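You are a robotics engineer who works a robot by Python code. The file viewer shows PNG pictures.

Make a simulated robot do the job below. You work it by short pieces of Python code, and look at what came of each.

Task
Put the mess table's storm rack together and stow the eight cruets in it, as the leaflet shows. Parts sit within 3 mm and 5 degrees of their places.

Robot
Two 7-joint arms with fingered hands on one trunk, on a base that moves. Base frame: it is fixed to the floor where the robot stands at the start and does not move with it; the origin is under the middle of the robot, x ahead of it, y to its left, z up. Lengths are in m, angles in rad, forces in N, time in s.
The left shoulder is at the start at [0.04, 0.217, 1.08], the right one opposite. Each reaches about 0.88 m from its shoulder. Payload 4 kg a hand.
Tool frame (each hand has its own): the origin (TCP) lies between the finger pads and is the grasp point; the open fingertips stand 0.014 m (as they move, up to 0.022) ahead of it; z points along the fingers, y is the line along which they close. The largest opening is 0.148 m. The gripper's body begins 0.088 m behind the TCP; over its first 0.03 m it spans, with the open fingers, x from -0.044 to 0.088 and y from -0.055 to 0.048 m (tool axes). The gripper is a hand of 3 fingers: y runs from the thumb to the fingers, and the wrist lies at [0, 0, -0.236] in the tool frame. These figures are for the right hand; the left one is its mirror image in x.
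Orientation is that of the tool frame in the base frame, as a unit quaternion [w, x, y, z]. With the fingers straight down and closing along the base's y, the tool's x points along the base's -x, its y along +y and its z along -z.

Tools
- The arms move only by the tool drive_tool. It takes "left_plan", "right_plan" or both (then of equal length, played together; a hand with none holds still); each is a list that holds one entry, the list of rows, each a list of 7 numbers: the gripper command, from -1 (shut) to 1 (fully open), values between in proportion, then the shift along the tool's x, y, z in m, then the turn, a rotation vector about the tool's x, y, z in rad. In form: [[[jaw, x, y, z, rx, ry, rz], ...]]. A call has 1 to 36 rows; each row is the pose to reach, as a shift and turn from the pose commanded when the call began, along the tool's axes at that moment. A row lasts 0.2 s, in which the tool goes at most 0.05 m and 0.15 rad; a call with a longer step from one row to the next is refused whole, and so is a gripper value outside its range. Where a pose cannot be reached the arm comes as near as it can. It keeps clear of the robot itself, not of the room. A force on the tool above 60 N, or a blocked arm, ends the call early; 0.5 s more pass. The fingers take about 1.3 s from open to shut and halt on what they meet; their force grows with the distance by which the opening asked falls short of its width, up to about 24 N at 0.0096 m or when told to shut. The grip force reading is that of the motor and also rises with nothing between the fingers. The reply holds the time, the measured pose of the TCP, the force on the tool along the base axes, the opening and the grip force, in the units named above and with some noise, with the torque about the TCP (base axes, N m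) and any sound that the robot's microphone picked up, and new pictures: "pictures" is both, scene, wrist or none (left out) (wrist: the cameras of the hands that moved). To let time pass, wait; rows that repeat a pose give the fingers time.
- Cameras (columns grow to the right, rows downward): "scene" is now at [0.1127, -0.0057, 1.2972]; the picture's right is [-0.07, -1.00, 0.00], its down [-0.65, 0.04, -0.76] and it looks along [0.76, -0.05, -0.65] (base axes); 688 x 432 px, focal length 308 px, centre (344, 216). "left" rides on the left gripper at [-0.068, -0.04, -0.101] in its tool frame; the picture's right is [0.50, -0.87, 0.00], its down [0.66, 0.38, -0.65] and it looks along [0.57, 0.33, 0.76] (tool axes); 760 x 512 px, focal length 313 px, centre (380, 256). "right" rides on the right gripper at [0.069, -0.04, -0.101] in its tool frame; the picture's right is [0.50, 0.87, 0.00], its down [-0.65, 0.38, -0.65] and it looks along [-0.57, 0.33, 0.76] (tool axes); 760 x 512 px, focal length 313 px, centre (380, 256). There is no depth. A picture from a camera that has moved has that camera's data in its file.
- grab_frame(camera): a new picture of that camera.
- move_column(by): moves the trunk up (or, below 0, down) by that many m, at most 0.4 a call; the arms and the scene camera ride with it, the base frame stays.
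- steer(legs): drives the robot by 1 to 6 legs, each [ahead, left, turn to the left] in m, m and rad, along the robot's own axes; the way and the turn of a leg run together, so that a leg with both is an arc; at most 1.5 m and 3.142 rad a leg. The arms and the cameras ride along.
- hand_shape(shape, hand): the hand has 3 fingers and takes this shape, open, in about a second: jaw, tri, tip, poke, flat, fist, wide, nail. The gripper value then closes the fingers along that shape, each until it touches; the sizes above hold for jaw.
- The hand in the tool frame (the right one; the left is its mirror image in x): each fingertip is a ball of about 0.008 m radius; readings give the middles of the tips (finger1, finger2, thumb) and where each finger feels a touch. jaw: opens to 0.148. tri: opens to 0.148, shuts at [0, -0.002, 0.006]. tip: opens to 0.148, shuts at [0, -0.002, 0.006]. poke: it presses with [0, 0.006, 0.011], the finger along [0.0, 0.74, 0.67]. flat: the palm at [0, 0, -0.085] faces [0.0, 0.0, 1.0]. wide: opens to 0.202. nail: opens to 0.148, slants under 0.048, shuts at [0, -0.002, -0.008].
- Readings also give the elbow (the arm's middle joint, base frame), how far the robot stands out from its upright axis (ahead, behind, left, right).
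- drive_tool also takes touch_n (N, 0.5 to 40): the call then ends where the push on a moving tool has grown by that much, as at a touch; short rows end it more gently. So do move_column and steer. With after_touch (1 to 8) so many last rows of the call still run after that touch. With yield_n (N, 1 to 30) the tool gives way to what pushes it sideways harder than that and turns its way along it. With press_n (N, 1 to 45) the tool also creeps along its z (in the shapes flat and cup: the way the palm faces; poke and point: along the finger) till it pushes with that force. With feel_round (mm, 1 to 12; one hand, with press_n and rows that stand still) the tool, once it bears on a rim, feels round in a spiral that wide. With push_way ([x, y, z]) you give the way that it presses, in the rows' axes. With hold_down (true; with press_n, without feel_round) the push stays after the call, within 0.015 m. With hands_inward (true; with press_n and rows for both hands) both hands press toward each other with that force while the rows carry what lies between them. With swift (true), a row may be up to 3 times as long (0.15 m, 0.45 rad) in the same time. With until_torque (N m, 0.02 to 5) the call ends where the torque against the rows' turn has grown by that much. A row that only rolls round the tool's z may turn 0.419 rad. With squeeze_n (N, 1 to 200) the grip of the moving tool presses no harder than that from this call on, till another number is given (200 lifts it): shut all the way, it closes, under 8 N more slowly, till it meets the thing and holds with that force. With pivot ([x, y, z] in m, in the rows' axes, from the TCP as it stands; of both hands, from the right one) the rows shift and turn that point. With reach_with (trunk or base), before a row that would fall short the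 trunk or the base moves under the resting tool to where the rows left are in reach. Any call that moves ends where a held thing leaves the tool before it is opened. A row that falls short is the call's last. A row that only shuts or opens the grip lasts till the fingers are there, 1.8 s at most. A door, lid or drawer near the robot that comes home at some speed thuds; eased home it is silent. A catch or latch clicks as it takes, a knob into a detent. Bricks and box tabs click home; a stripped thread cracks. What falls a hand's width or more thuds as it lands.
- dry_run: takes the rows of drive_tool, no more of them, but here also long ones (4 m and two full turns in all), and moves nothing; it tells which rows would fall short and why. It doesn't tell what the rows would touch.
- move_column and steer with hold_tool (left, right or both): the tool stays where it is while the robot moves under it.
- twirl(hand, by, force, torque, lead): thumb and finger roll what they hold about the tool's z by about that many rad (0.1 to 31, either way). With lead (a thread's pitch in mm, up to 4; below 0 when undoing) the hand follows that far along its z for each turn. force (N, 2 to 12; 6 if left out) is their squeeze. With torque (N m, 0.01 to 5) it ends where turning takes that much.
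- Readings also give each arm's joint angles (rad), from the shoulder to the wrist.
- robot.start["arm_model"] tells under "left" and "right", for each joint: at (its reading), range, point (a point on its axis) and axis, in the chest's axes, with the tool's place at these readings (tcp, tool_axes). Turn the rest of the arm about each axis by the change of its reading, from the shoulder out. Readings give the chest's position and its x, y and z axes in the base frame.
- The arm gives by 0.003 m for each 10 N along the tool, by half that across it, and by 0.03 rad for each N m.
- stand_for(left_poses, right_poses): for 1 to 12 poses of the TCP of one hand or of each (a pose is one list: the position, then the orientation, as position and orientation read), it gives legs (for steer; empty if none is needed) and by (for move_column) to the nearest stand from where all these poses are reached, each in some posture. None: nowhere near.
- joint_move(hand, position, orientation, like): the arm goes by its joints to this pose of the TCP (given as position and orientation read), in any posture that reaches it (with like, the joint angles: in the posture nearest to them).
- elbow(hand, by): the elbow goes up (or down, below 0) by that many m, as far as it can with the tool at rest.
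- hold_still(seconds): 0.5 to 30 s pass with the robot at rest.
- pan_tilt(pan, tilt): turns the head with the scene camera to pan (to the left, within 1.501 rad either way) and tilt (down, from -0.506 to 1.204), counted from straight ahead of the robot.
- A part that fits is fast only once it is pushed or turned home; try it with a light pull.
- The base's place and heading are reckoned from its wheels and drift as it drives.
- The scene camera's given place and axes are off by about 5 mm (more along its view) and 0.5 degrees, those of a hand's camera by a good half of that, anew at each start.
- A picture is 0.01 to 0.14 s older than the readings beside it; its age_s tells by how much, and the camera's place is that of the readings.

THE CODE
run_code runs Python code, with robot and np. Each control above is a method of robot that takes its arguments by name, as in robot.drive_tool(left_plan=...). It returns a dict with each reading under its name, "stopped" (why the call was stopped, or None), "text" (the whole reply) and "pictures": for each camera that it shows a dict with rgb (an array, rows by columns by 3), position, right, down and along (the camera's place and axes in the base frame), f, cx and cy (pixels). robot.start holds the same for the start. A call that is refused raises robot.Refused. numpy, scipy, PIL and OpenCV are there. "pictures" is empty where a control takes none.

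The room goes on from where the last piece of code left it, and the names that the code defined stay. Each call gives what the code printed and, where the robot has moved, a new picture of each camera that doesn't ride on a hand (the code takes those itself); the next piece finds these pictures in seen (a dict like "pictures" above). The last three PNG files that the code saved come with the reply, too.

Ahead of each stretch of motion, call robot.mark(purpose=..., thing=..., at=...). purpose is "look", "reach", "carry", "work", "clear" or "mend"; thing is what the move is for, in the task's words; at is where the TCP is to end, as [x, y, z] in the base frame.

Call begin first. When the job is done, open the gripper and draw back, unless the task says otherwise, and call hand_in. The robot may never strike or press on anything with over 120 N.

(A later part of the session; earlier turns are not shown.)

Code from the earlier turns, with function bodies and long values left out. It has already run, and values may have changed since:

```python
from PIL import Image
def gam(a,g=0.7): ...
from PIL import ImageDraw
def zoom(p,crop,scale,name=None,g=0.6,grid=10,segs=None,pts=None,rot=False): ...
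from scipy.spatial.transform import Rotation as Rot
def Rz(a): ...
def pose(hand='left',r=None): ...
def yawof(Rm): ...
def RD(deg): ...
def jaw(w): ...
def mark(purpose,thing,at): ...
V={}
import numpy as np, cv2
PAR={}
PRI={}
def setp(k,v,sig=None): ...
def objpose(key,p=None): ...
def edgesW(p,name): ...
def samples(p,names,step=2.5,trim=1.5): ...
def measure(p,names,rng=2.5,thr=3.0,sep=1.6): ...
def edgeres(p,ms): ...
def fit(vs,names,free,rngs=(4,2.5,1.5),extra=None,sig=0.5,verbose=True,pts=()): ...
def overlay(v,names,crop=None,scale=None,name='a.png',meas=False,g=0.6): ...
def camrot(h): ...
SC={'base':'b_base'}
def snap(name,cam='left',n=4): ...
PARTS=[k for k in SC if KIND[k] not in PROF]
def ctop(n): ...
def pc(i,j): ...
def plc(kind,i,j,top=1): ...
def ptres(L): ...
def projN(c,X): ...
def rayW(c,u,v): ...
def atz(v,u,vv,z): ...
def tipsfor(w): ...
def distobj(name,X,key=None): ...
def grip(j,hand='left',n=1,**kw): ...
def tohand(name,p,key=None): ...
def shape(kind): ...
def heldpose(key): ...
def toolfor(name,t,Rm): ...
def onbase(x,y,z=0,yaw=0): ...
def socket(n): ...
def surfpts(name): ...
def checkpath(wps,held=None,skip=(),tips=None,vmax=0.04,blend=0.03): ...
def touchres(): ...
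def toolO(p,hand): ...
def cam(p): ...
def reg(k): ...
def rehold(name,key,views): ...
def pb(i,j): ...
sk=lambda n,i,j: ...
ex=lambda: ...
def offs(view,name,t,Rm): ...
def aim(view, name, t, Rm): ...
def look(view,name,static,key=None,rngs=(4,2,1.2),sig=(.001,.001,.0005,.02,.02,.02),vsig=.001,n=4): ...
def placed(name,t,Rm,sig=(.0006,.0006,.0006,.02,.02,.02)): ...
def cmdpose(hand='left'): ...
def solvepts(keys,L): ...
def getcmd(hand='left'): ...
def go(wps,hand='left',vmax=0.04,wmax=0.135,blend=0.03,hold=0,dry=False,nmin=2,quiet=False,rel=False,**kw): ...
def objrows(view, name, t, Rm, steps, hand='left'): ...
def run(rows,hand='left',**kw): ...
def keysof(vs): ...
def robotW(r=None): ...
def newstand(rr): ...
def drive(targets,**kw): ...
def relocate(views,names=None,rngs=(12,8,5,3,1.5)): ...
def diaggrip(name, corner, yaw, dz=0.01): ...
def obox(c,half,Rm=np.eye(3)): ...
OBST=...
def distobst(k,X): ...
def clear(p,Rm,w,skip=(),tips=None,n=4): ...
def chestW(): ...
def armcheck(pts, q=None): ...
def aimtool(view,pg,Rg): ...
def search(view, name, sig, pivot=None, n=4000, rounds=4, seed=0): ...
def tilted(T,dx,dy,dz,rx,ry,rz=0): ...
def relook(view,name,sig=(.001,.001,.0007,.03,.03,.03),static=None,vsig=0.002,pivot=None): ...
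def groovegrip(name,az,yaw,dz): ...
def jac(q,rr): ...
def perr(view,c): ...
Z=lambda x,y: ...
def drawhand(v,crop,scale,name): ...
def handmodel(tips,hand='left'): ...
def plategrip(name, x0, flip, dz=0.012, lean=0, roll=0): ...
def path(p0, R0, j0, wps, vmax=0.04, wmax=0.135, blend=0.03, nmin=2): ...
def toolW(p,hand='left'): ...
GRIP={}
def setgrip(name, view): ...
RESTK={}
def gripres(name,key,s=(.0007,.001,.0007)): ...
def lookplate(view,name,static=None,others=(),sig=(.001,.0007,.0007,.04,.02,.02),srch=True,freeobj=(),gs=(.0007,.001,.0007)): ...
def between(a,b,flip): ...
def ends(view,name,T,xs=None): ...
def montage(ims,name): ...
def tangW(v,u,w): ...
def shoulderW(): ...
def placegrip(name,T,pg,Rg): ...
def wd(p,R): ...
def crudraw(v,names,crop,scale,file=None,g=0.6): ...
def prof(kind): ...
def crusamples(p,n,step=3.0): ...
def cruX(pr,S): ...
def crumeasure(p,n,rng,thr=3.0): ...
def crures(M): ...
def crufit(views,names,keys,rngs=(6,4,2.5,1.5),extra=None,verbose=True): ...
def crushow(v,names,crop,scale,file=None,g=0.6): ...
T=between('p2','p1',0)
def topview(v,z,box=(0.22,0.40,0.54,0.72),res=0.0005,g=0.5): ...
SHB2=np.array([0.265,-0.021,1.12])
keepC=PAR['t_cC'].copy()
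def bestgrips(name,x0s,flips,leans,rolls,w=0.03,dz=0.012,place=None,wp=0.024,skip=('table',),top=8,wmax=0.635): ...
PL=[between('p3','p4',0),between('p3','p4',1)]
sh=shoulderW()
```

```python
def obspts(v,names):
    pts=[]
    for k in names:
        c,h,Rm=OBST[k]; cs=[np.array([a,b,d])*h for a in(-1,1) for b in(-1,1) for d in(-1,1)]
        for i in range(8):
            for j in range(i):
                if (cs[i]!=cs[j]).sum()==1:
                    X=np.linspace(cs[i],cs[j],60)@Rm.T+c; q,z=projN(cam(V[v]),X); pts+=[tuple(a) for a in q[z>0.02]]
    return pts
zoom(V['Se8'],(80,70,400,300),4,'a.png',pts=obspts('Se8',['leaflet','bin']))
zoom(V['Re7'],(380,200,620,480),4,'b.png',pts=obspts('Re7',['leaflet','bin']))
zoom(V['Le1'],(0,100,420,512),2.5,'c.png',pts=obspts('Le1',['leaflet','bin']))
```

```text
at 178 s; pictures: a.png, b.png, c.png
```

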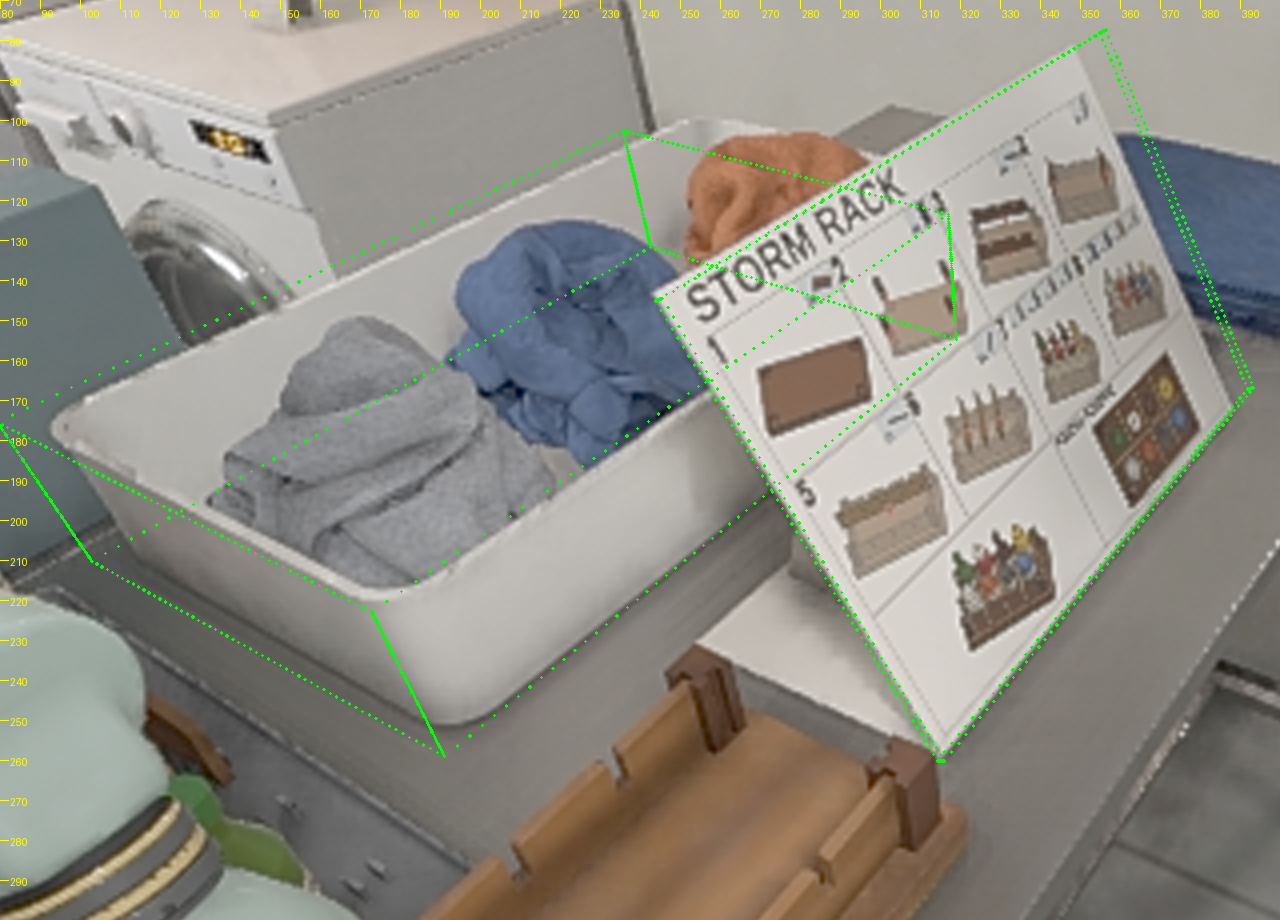

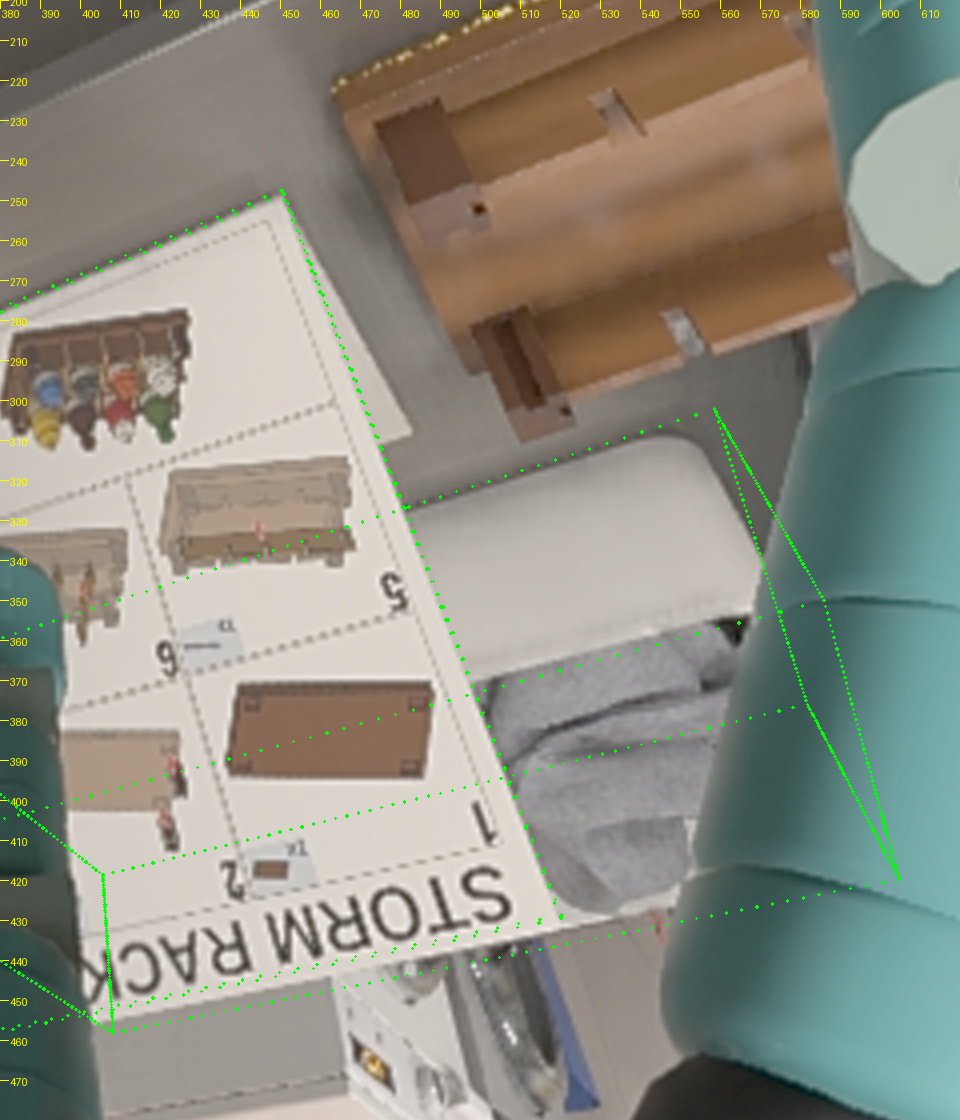

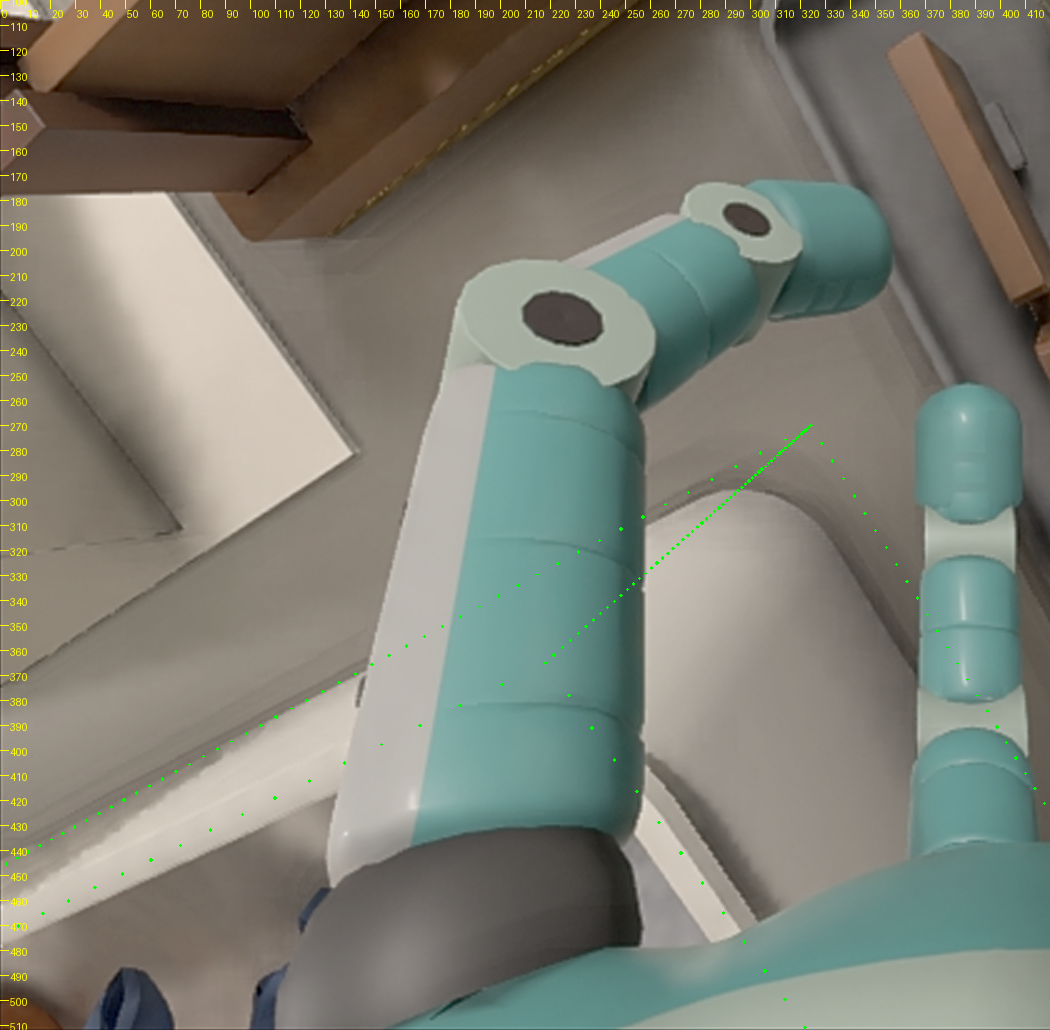

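```python
pg,Rg=plategrip('cC',0.06,1,lean=-24,roll=2); print(pg,Rg[:,2],wd(pg,Rg),clear(pg,Rg,0.036,skip=('cC',)))
p0,R0=pose()
wps=[(p0+[0,0,0.035],R0,jaw(0.026),0.02),(p0+[0.005,0.005,0.08],R0,jaw(0.036)),(np.array([0.43,0.30,1.03]),RD(0),jaw(0.036)),(pg+[0,-0.035,0.125],Rg,jaw(0.036)),(pg+[0,-0.012,0.07],Rg,None),(pg+[0,-0.005,0.04],Rg,jaw(0.036),0.015)]
checkpath(wps+[(pg,Rg,None)])
armcheck(go(wps+[(pg,Rg,None)],dry=True,wmax=0.145))
```

```text
[0.4576 0.5865 0.8648] [ 0.0465  0.4054 -0.913 ] 0.6179854808573106 [('S2', 15.5), ('table', 16.5), ('orange', 21.6), ('clip2', 30.4)]
  clear ('hand', 'S1') (0.5, array([0.367, 0.121, 0.89 ]))
  clear ('hand', 'cC') (3.8, array([0.458, 0.584, 0.883]))
  clear ('hand', 'p2') (7.0, array([0.367, 0.121, 0.89 ]))
  clear ('hand', 'p1') (12.8, array([0.367, 0.121, 0.89 ]))
  clear ('hand', 'L2') (13.8, array([0.367, 0.121, 0.89 ]))
  clear ('hand', 'S2') (15.5, array([0.458, 0.587, 0.865]))
32 rows: left hand would fall short: row 27 (row 27: the arm is stretched; short by 0.026 m and 5.393 rad; another posture of the arm reaches the last pose; with reach_with the robot looks for a place from which the rows are in reach)
  arm: least clearance (np.float64(0.029), 'brown') ik error 0.0002 last q [ 1.44  0.88 -1.63  0.79 -2.23  1.34 -0.92] elbow [0.2395 0.3087 1.1253]
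at 178 s; pictures: scene
```

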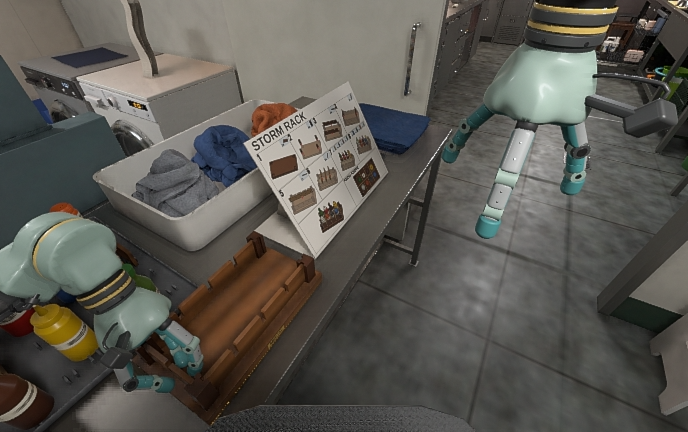

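```python
def tiltR(yaw,az,deg):
    # tool with this yaw whose wrist leans by deg toward the azimuth az
    a=np.radians(az); return Rot.from_rotvec(np.radians(deg)*np.array([-np.sin(a),np.cos(a),0])).as_matrix()@RD(yaw)
print(tiltR(0,-90,20)[:,2])
wps=[(p0+[0.002,0,0.035],R0,jaw(0.026),0.02),(p0+[0.008,0.005,0.08],R0,jaw(0.036)),(np.array([0.43,0.29,1.03]),tiltR(0,-90,4),jaw(0.036)),(pg+[-0.005,-0.075,0.135],Rg,jaw(0.036)),(pg+[0,-0.02,0.075],Rg,None),(pg+[0,-0.005,0.04],Rg,jaw(0.036),0.015)]
checkpath(wps+[(pg,Rg,None)])
pts=go(wps+[(pg,Rg,None)],dry=True,wmax=0.145); armcheck(pts); print([round(wd(a,b),3) for a,b,j in pts])
```

```text
[-0.      0.342  -0.9397]
  clear ('hand', 'S1') (0.7, array([0.368, 0.121, 0.89 ]))
  clear ('hand', 'cC') (3.8, array([0.458, 0.584, 0.883]))
  clear ('hand', 'p2') (7.1, array([0.368, 0.121, 0.89 ]))
  clear ('hand', 'p1') (13.0, array([0.368, 0.121, 0.89 ]))
  clear ('hand', 'L2') (13.8, array([0.368, 0.121, 0.89 ]))
  clear ('hand', 'S2') (15.5, array([0.458, 0.587, 0.865]))
33 rows: left hand would fall short: row 27 (row 27: the arm is stretched; short by 0.026 m and 5.044 rad; another posture of the arm reaches the last pose; with reach_with the robot looks for a place from which the rows are in reach)
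  arm: least clearance (np.float64(0.028), 'brown') ik error 0.0002 last q [ 1.46  0.88 -1.67  0.79 -2.21  1.33 -0.91] elbow [0.24   0.3088 1.1278]
[np.float64(0.358), np.float64(0.356), np.float64(0.357), np.float64(0.364), np.float64(0.376), np.float64(0.387), np.float64(0.397), np.float64(0.405), np.float64(0.413), np.float64(0.419), np.float64(0.424), np.float64(0.428), np.float64(0.431), np.float64(0.434), np.float64(0.439), np.float64(0.449), np.float64(0.461), np.float64(0.472), np.float64(0.483), np.float64(0.492), np.float64(0.501), np.float64(0.51), np.float64(0.519), np.float64(0.527), np.float64(0.536), np.float64(0.546), np.float64(0.563), np.float64(0.585), np.float64(0.598), np.float64(0.604), np.float64(0.61), np.float64(0.616), np.float64(0.618)]
at 178 s; pictures: scene
```

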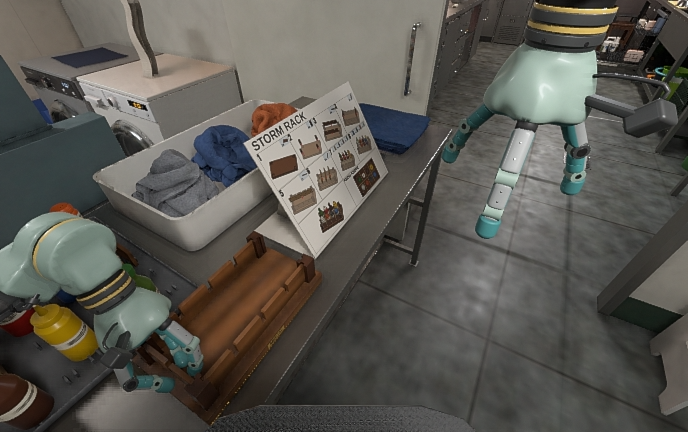

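```python
def torows(p0,R0,pts):
    rows=[]; prev=np.zeros(3)
    for p,Rm,j in pts:
        v=Rot.from_matrix(R0.T@Rm).as_rotvec(); a=np.linalg.norm(v)
        if a>1e-6:
            v2=v/a*(a-2*np.pi)
            if np.linalg.norm(v2-prev)<np.linalg.norm(v-prev): v=v2
        prev=v; rows.append([float(np.clip(j,-1,1))]+[float(x) for x in R0.T@(p-p0)]+[float(x) for x in v])
    return rows
pts=go(wps+[(pg,Rg,None)],dry=True,wmax=0.135)
rows=np.array(torows(*getcmd(),pts)); print(np.linalg.norm(np.diff(rows[:,4:],axis=0),axis=1).round(3))
```

```text
35 rows: every row is in reach
[0.002 0.003 0.02  0.097 0.135 0.135 0.135 0.135 0.135 0.135 0.135 0.135
 0.135 0.135 0.133 0.134 0.138 0.138 0.139 0.139 0.139 0.14  0.14  0.141
 0.141 0.142 0.125 0.045 0.    0.    0.    0.    0.    0.   ]
at 178 s; pictures: scene
```

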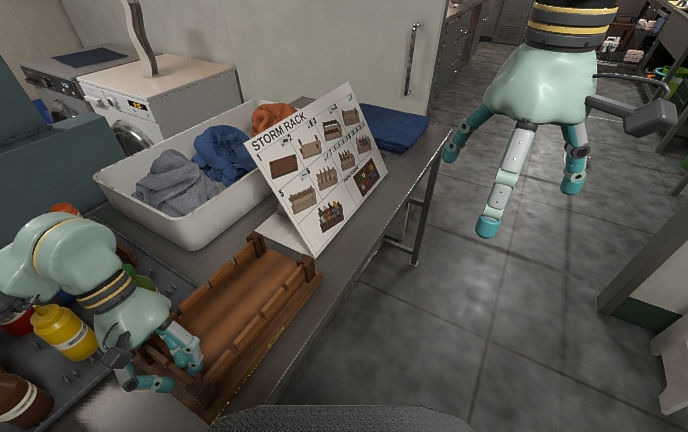

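```python
mark('reach','cross divider that blocks the second short wall',pg)
go(wps)
look('Lf1',None,[k for k in PARTS],rngs=(7,4,2),vsig=0.002)
overlay('Lf1',PARTS,(0,0,760,512),1.8,'a.png')
snap('Sf1','scene'); V['Sf1']['pair']='Lf1'; PRI['v_Sf1']=(np.zeros(6),np.array([.002]*3+[.001]*3)); setp('f_S1',[*T[0],0,0,np.arctan2(T[1][1,0],T[1][0,0])],(.0006,.0006,.0006,.01,.01,.01))
fit(['Sf1','Le8'],PARTS,['v_Sf1','v_Le8','f_S1'],rngs=(3,2,1.2),verbose=False); print(offs('Sf1','S1',*T))
overlay('Sf1',PARTS,(80,210,340,432),5,'b.png')
```

```text
t=185.6 stop=None p=[0.4587 0.5827 0.9046] yaw=-91.30 z-axis=[ 0.0466  0.4015 -0.9147] F=[0.6, -0.2, -0.1] w=0.0367 gf=0.0 q=[1.562, 0.927, -1.707, 0.892, -2.241, 1.428, -0.909] elbow=[0.2262 0.3153 1.1512]
   > left joints allow a turn about the tool's z of: [2.094, -4.189]
Lf1 rms 0.22 {'S2': 52, 'D': 348, 'cA': 82, 'cC': 192} v [-0.3219 -0.5664 -0.5904  0.604   0.3398 -0.2574] 
(array([ 0.0728,  0.5134, -0.8708]), array([0.7759, 0.2767, 0.258 ]))
at 186 s; pictures: scene, a.png, b.png
```

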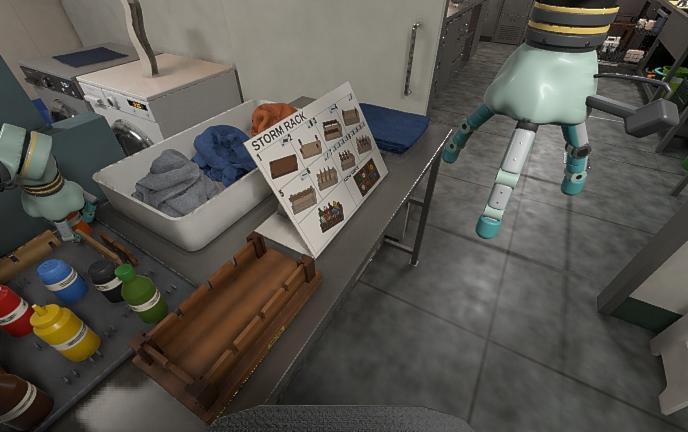

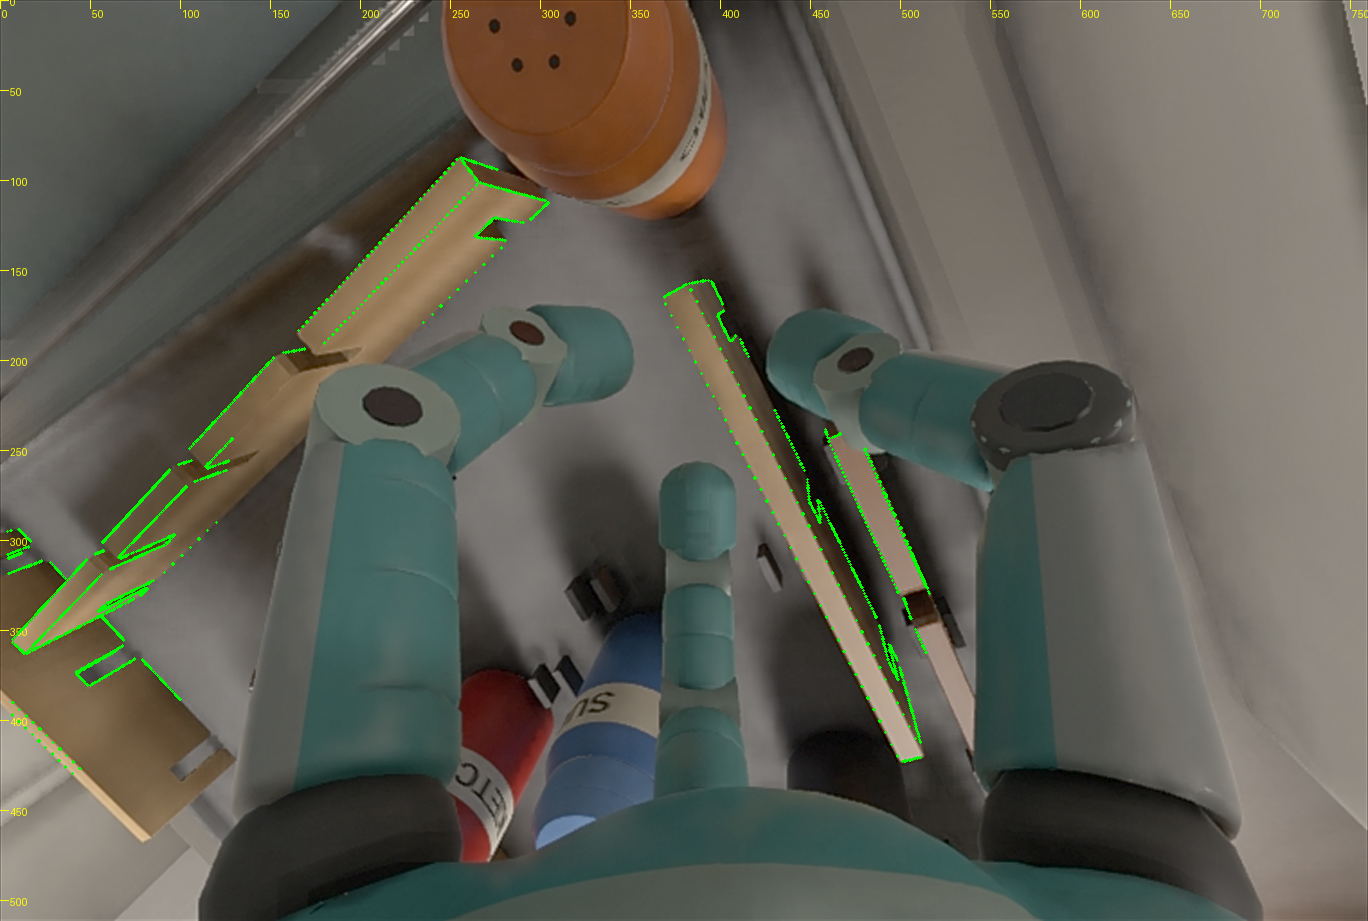

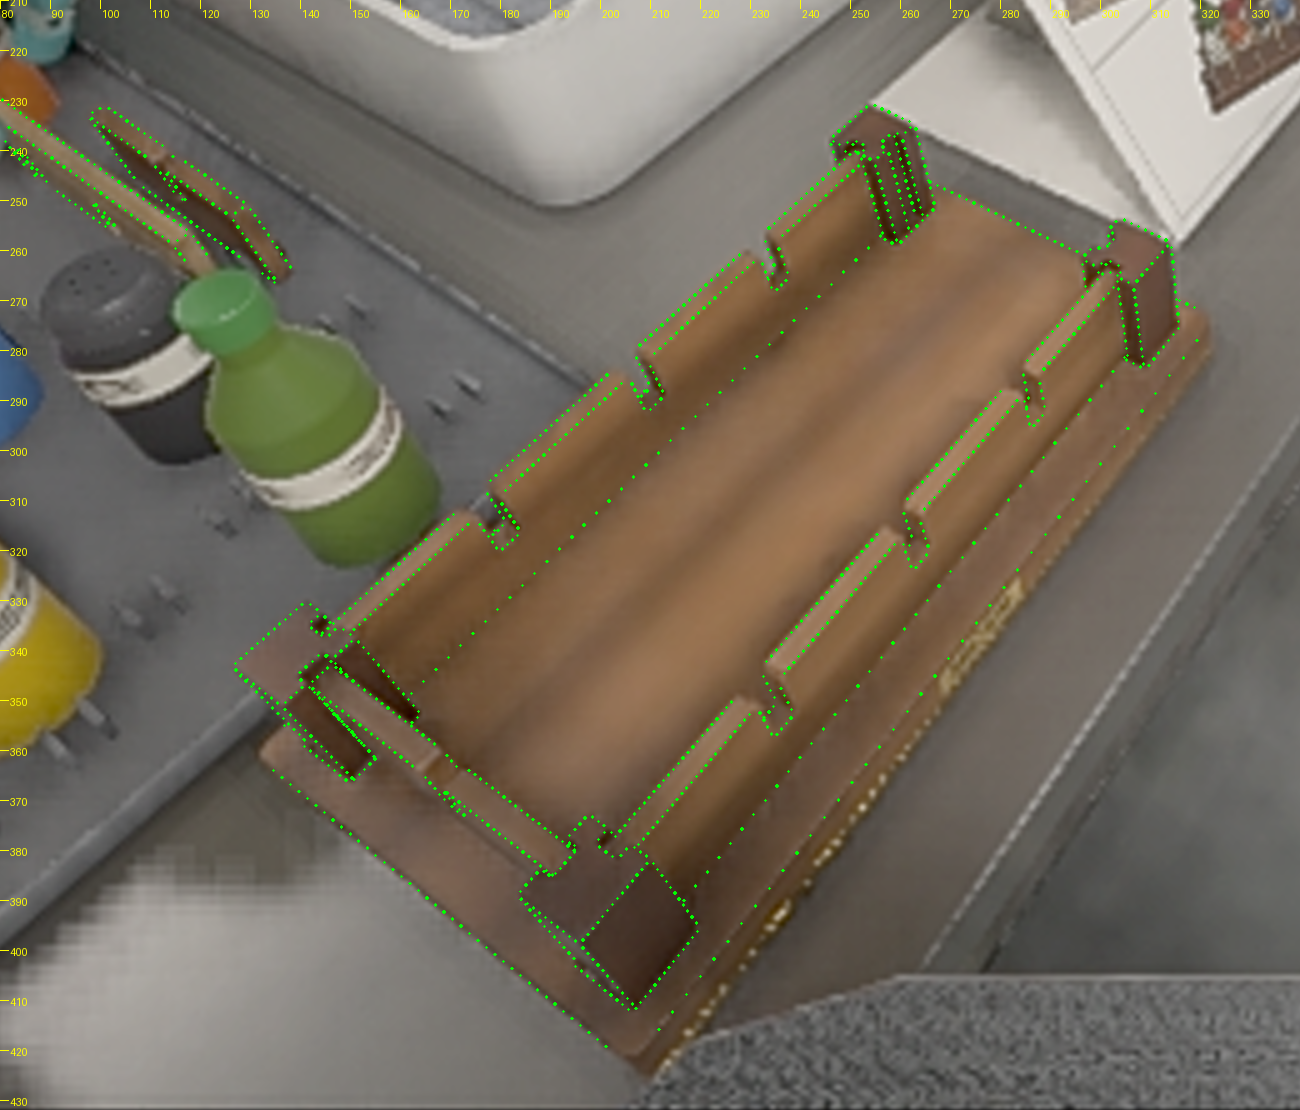

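```python
fit(['Lf1'],PARTS,['t_cC','v_Lf1'],rngs=(2,1.2),verbose=False); print(PAR['t_cC'])
pg,Rg=plategrip('cC',0.058,1,lean=-24,roll=2); print(clear(pg,Rg,0.036,skip=('cC',)))
pa,Ra=aimtool('Lf1',pg+Rg@[0,0.001,0],Rg)
go([(pa+[0,-0.002,0.018],Ra,jaw(0.036),0.012),(pa,Ra,jaw(0.036),0.007)])
look('Lf2',None,[k for k in PARTS],rngs=(7,4,2),vsig=0.002)
e=toolW(V['Lf2'])[0]-pg; print(e); setgrip('cC','Lf2'); print(GRIP['cC'])
if np.abs(e).max()<0.003:
    grip(-1,squeeze_n=4); grip(-1,squeeze_n=200)
    snap('Lf3'); look('Lf3',None,[k for k in PARTS if k!='cC'],rngs=(7,4,2),vsig=0.002)
    tohand('cC',V['Lf3']); V['Lf3']['sc']=dict(SC); lookplate('Lf3','cC'); print(objpose(SC['cC'],V['Lf3']))
    overlay('Lf3',PARTS,(0,0,760,512),1.8,'a.png')
```

```text
[0.4598 0.5287 1.5383]
[('S2', 13.4), ('table', 16.5), ('orange', 23.4), ('clip2', 29.1)]
t=187.1 stop=None p=[0.4564 0.5855 0.8657] yaw=-91.30 z-axis=[ 0.0466  0.4015 -0.9147] F=[0.3, 0.7, 0.7] w=0.0367 gf=0.1 q=[1.475, 0.906, -1.682, 0.841, -2.217, 1.34, -0.885] elbow=[0.2313 0.3116 1.1298]
   > left joints allow a turn about the tool's z of: [2.094, -4.189]
Lf2 rms 0.23 {'S2': 58, 'D': 379, 'cA': 40, 'cC': 202} v [ 0.625  -1.0481 -0.5859  0.8864  0.5886 -1.5324] 
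[-0.0003  0.0001  0.0003]
(array([0.0577, 0.    , 0.0365]), array([ 0.   , -0.004,  0.005]))
t=188.7 stop=None p=[0.4571 0.5847 0.8647] yaw=-91.13 z-axis=[ 0.046   0.4015 -0.9147] F=[-0.7, -0.3, -0.5] w=0.0093 gf=4.1 q=[1.475, 0.908, -1.681, 0.843, -2.217, 1.339, -0.883] elbow=[0.2308 0.31   1.1298]
   > left_mean force: [-0.18, -0.21, 0.01]
   > left_touch: [[-0.007, -0.0003, 0.0055], [0.0084, 0.0003, 0.0053], [0.0006, -0.0087, 0.0067]]
   > right_mean force: [-0.04, -0.03, -0.07]
   > left joints allow a turn about the tool's z of: [2.094, -4.189]
   tips [[-0.007, 0.0076, 0.0064], [0.0076, 0.0071, 0.005], [-0.0004, -0.0131, 0.0058]] torque [0.0, 0.01, -0.01]
t=189.6 stop=None p=[0.4572 0.5846 0.8648] yaw=-91.32 z-axis=[ 0.0454  0.403  -0.9141] F=[-0.6, 0.6, 0.6] w=0.0093 gf=23.7 q=[1.475, 0.908, -1.681, 0.843, -2.217, 1.339, -0.883] elbow=[0.2308 0.31   1.1298]
   > left_mean force: [0.01, 0.06, 0.11]
   > left_touch: [-, -, [0.0001, -0.0079, 0.0044]]
   > right_mean force: [-0.02, 0.0, 0.06]
   > left joints allow a turn about the tool's z of: [2.094, -4.189]
   tips [[-0.0045, 0.0068, 0.0042], [0.0063, 0.0056, 0.0035], [0.0002, -0.0121, 0.0051]] torque [0.0, 0.01, 0.01]
Lf3 rms 0.23 {'S2': 34, 'D': 403, 'cA': 41, 'cB': 23} v [-0.6178 -0.0427  0.024   0.0986 -0.358  -1.5575] 
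Lf3 rms 0.23 {'S2': 34, 'D': 403, 'cA': 41, 'cB': 23} v [-0.6177 -0.0441  0.024   0.1127 -0.3581 -1.5698] 
   Lf3 rms 0.20 {'S2': 33, 'D': 403, 'cA': 41, 'cB': 23, 'cC': 161}
   held [ 0.068   0.0035 -0.0145 -0.0334 -0.4144 -3.133 ] slip [ 0.5478  0.2271 -0.7256]
(array([0.4593, 0.528 , 0.8242]), array([[ 0.0229, -0.9997, -0.002 ],
       [ 0.9997,  0.0229, -0.0005],
       [ 0.0005, -0.002 ,  1.    ]]))
at 190 s; pictures: scene, a.png
```

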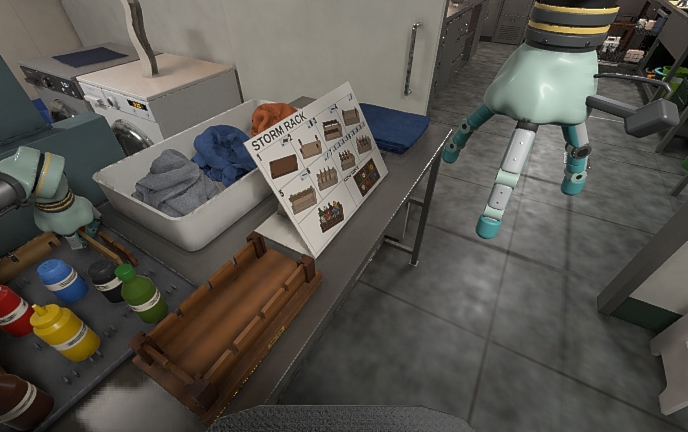

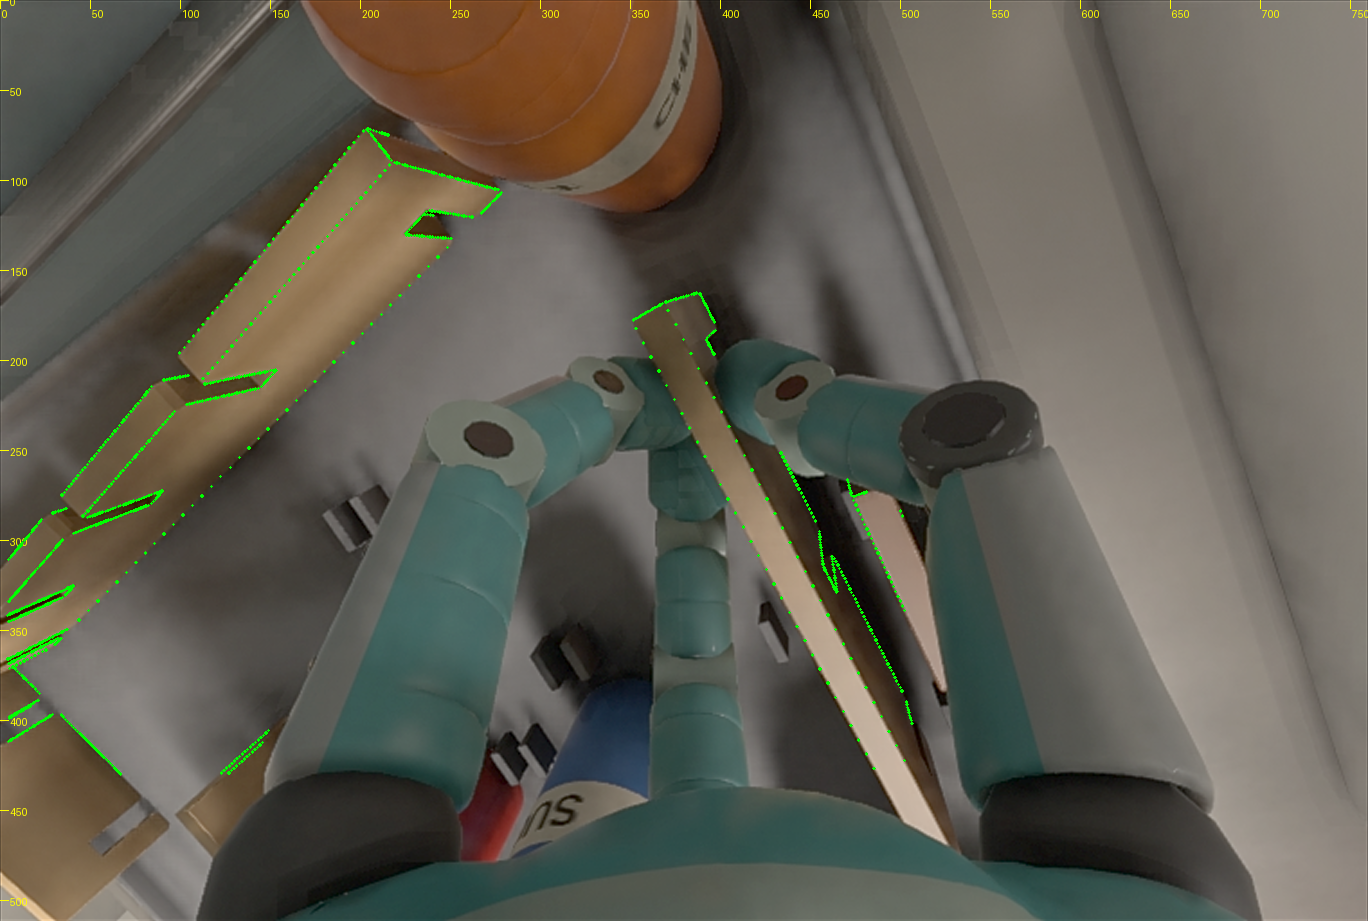

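```python
keyC=SC['cC']
for nn in (0.535,0.545,0.555):
    Tc=(np.array([0.424,nn,0.8241]),Rz(np.pi/2)); pp,Rp=toolfor('cC',*Tc)
    print(nn,round(wd(pp,Rp),3),clear(pp,Rp,0.036,skip=('table',),n=3))
    setp('t2_cC',np.array([0.424,nn,np.pi/2])); SC['cC']='t2_cC'
    for rl,lean in((2,-28),(4,-28)):
        pg,Rg=plategrip('S2',0.02,1,lean=lean,roll=rl); print('   S2',clear(pg,Rg,0.03,skip=('S2','table'),n=3))
    print('   at',objpose('t2_cC')[0])
    SC['cC']=keyC
montage([topview(v,0.8241,box=(0.36,0.44,0.50,0.58),res=0.00025) for v in('Lf1','Lb9')],'a.png')
```

```text
0.535 0.607 [('blue', 15.4), ('S2', 21.7), ('clip0', 29.6)]
   S2 [('cC', 8.6), ('clip2', 9.9), ('bin', 12.6)]
   S2 [('cC', 7.3), ('clip2', 9.5), ('bin', 14.3)]
   at [0.424  0.535  0.8241]
0.545 0.616 [('D', 22.6), ('blue', 24.4), ('orange', 28.5)]
   S2 [('cC', 9.2), ('clip2', 9.9), ('bin', 12.6)]
   S2 [('cC', 7.9), ('clip2', 9.5), ('bin', 14.3)]
   at [0.424  0.545  0.8241]
0.555 0.625 [('D', 13.3), ('orange', 19.2), ('blue', 33.7)]
   S2 [('clip2', 9.9), ('bin', 12.6), ('cC', 12.7)]
   S2 [('clip2', 9.5), ('cC', 11.7), ('bin', 14.3)]
   at [0.424  0.555  0.8241]
at 190 s; pictures: a.png
```

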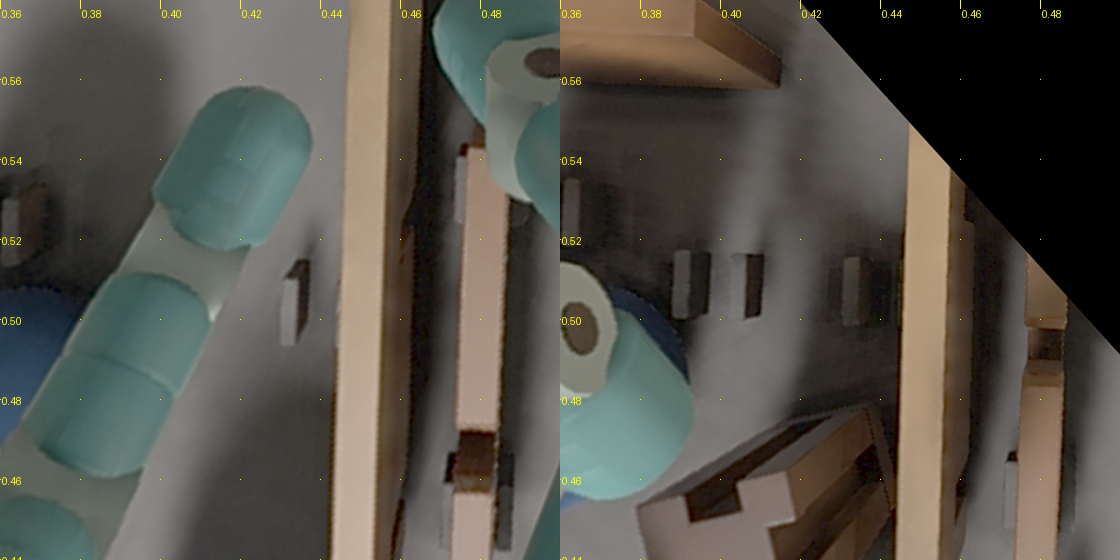

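```python
OBST['clip1']=(np.array([0.402,0.509,0.8301]),np.array([0.009,0.009,0.006]),np.eye(3)); OBST['clip2']=(np.array([0.4425,0.507,0.8301]),np.array([0.009,0.009,0.006]),np.eye(3))
Tc=(np.array([0.4215,0.550,0.8241]),Rz(np.pi/2)); pp,Rp=toolfor('cC',*Tc)
p0,R0=pose()
wps=[(p0+[0,0,0.036],R0,-1,0.012),(pp+[0,0,0.036],Rp,-1,0.015),(pp+[0,0,0.024],Rp,-1,0.008)]
checkpath(wps,held='cC')
mark('carry','cross divider, set aside to free the second short wall',pp)
go(wps,blend=0.012)
lookplate('Lf4','cC',sig=(.001,.0007,.0007,.04,.06,.02))
t_,R_=objpose(SC['cC'],V['Lf4']); print(t_+R_@[-0.0837,0,0],t_+R_@[0.0837,0,0],R_[:,2])
overlay('Lf4',PARTS,(0,0,760,512),1.8,'a.png')
```

```text
clear ('hand', 'S2') (11.9, array([0.457, 0.585, 0.867]))
  clear ('cC', 'S2') (13.6, array([0.457, 0.585, 0.867]))
  clear ('cC', 'orange') (20.9, array([0.444, 0.592, 0.898]))
  clear ('cC', 'blue') (24.2, array([0.418, 0.607, 0.89 ]))
  clear ('cC', 'D') (27.3, array([0.418, 0.607, 0.89 ]))
  clear ('hand', 'table') (28.1, array([0.457, 0.585, 0.867]))
t=191.9 stop=None p=[0.4175 0.6062 0.888 ] yaw=-90.21 z-axis=[ 0.04    0.4021 -0.9147] F=[-1.0, 0.1, -0.6] w=0.0092 gf=24.1 q=[1.518, 0.986, -1.688, 0.855, -2.206, 1.367, -0.956] elbow=[0.2011 0.3165 1.1446]
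   > left_touch: [-, -, [-0.001, -0.0079, 0.0053]]
   > left joints allow a turn about the tool's z of: [2.094, -4.189]
Lf4 rms 0.26 {'D': 408, 'cA': 117} v [-1.2345 -0.5119 -0.001   0.2508  0.4481 -0.3088] 
   Lf4 rms 0.20 {'D': 402, 'cA': 117, 'cC': 165}
   held [ 0.068   0.0036 -0.0165 -0.0298 -0.3894 -3.1295] slip [ 0.8076  0.3383 -0.4364]
[0.4202 0.4663 0.8435] [0.4203 0.6337 0.8478] [-0.006  -0.0252  0.9997]
at 192 s; pictures: scene, a.png
```

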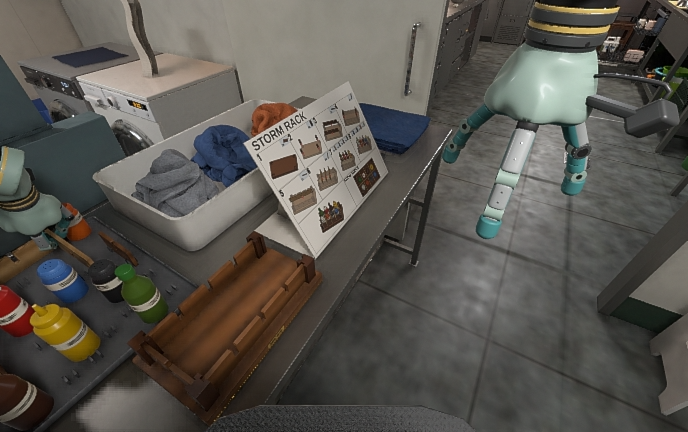

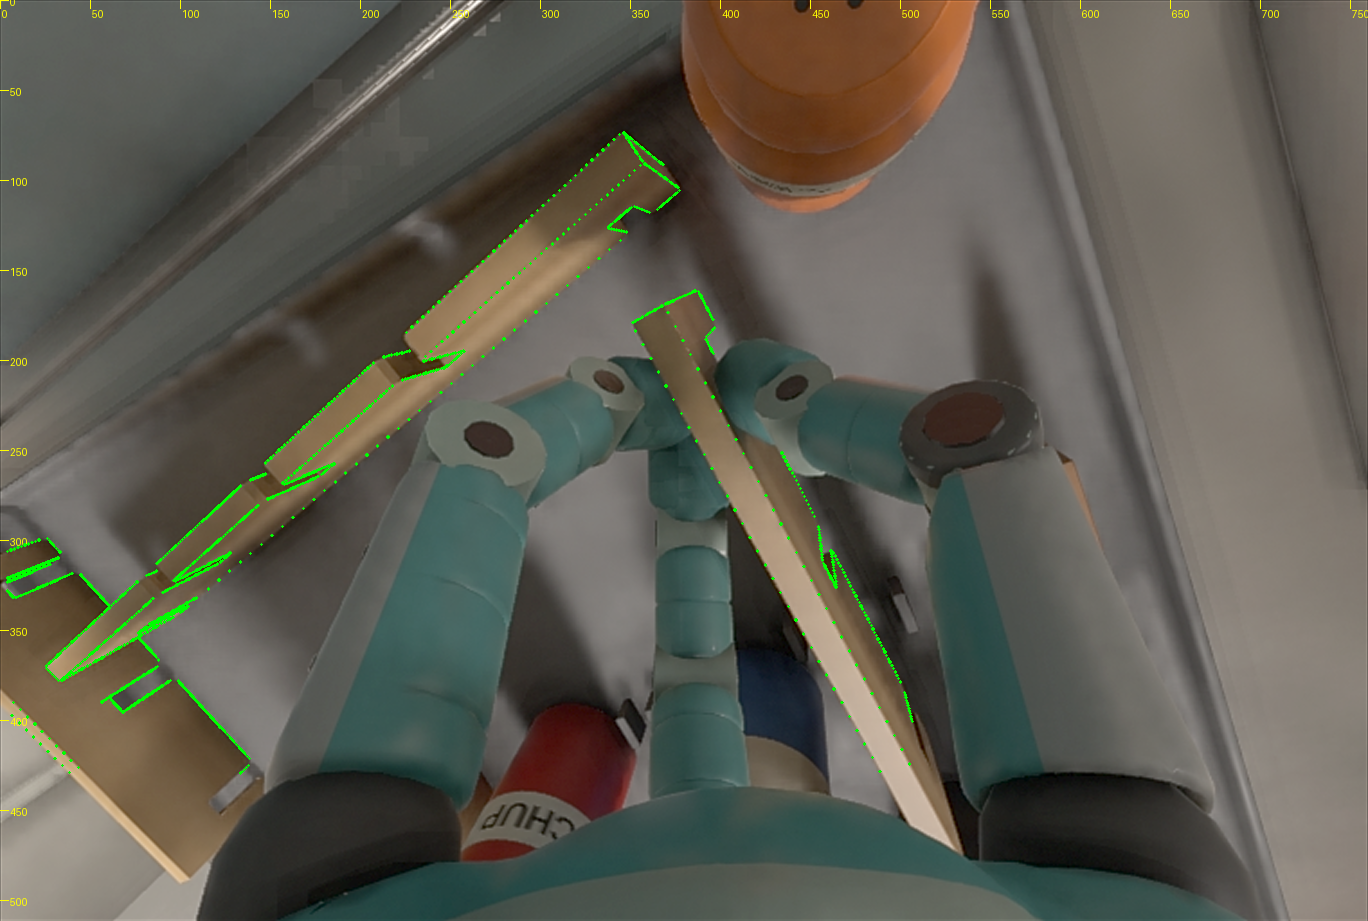

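```python
pa,Ra=aim('Lf4','cC',Tc[0]+[0,0,-0.0015],Tc[1])
go([(pa+[0,0,0.008],Ra,-1),(pa,Ra,-1,0.003)],rel=True,vmax=0.005,touch_n=2.5)
lookplate('Lf5','cC',sig=(.001,.0007,.0007,.03,.04,.02))
t_,R_=objpose(SC['cC'],V['Lf5']); print(t_+R_@[-0.0837,0,0],t_+R_@[0.0837,0,0],R_[:,2])
```

```text
t=194.0 stop=None p=[0.4189 0.6082 0.8638] yaw=-90.29 z-axis=[ 0.0312  0.3794 -0.9247] F=[1.1, 0.8, -0.9] w=0.0092 gf=24.3 q=[1.464, 0.937, -1.667, 0.747, -2.154, 1.332, -1.005] elbow=[0.2214 0.3117 1.1303]
   > left_touch: [-, -, [0.0001, -0.0077, 0.0051]]
   > left joints allow a turn about the tool's z of: [1.92, -4.189]
Lf5 rms 0.20 {'D': 445, 'cA': 57} v [-0.4858 -1.0378  0.2813 -0.2083 -0.2037 -1.731 ] 
   Lf5 rms 0.19 {'D': 439, 'cA': 57, 'cC': 165}
   held [ 0.0678  0.0038 -0.016  -0.03   -0.3925 -3.1296] slip [ 0.5601  0.1881 -0.7373]
[0.4221 0.4667 0.8239] [0.4224 0.6341 0.8234] [0.0025 0.0033 1.    ]
at 194 s; pictures: scene
```

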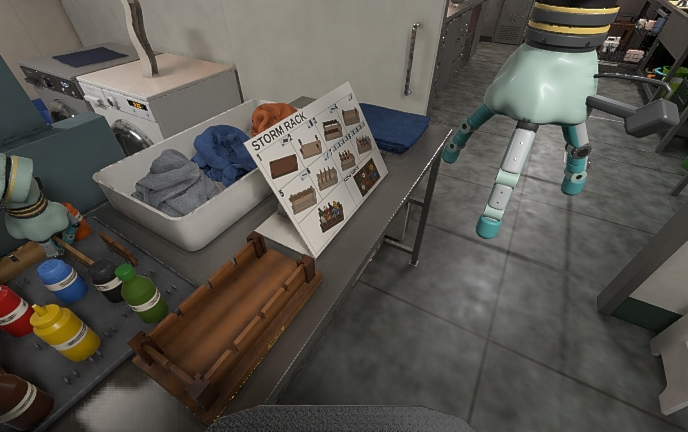

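```python
mark('clear','cross divider',pose()[0]+[0,0,0.04])
grip(jaw(0.034))
setp('t2_cC',np.array([0.4222,0.5504,np.pi/2])); SC['cC']='t2_cC'; RESTK['cC']='t2_cC'
look('Lf6',None,[k for k in PARTS if k!='cC'],rngs=(7,4,2),vsig=0.002)
fit(['Lf6'],PARTS,['t2_cC','v_Lf6'],rngs=(4,2,1.2),verbose=False); print(PAR['t2_cC'])
overlay('Lf6',PARTS,(0,0,760,512),1.8,'a.png')
p0,R0=pose()
pg,Rg=plategrip('S2',0.02,1,lean=-28,roll=2); print(pg,clear(pg,Rg,0.03,skip=('S2','table')))
wps=[(p0+[0,0,0.03],R0,jaw(0.034),0.012),(p0+[0.005,-0.005,0.06],R0,jaw(0.034)),(pg+[-0.005,0.02,0.075],Rg,jaw(0.032)),(pg+[0,0,0.04],Rg,jaw(0.032),0.015)]
checkpath(wps+[(pg,Rg,None)])
armcheck(go(wps+[(pg,Rg,None)],dry=True))
```

```text
t=195.2 stop=None p=[0.4186 0.608  0.8637] yaw=-90.31 z-axis=[ 0.0296  0.3783 -0.9252] F=[-0.4, -0.6, 0.6] w=0.0356 gf=0.1 q=[1.464, 0.937, -1.667, 0.747, -2.154, 1.333, -1.007] elbow=[0.2214 0.3117 1.1303]
   > left_mean force: [-0.11, -0.07, -0.06]
   > right_mean force: [-0.15, -0.01, -0.2]
   > left joints allow a turn about the tool's z of: [1.92, -4.189]
   tips [[-0.0205, 0.0138, 0.0061], [0.021, 0.0123, 0.0054], [0.0, -0.0247, 0.0048]] torque [0.01, 0.03, 0.01]
Lf6 rms 0.20 {'D': 326, 'cA': 53} v [-0.5339 -0.93    0.1401 -0.4194 -0.3754 -1.6536] 
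[0.422  0.5507 1.5721]
[0.4783 0.5152 0.8646] [('clip2', 10.8), ('bin', 12.6), ('cC', 12.9), ('black', 25.4)]
  clear ('hand', 'cC') (2.3, array([0.419, 0.607, 0.886]))
  clear ('hand', 'S2') (3.0, array([0.478, 0.515, 0.865]))
  clear ('hand', 'clip2') (10.3, array([0.478, 0.515, 0.865]))
  clear ('hand', 'bin') (12.2, array([0.478, 0.515, 0.877]))
  clear ('hand', 'table') (15.9, array([0.478, 0.515, 0.865]))
  clear ('hand', 'D') (17.0, array([0.419, 0.608, 0.866]))
11 rows: every row is in reach
  arm: least clearance (np.float64(0.076), 'yellow') ik error 0.0002 last q [ 1.5   0.97 -1.76  1.27 -2.44  1.43 -0.52] elbow [0.2086 0.3167 1.1374]
at 195 s; pictures: scene, a.png
```

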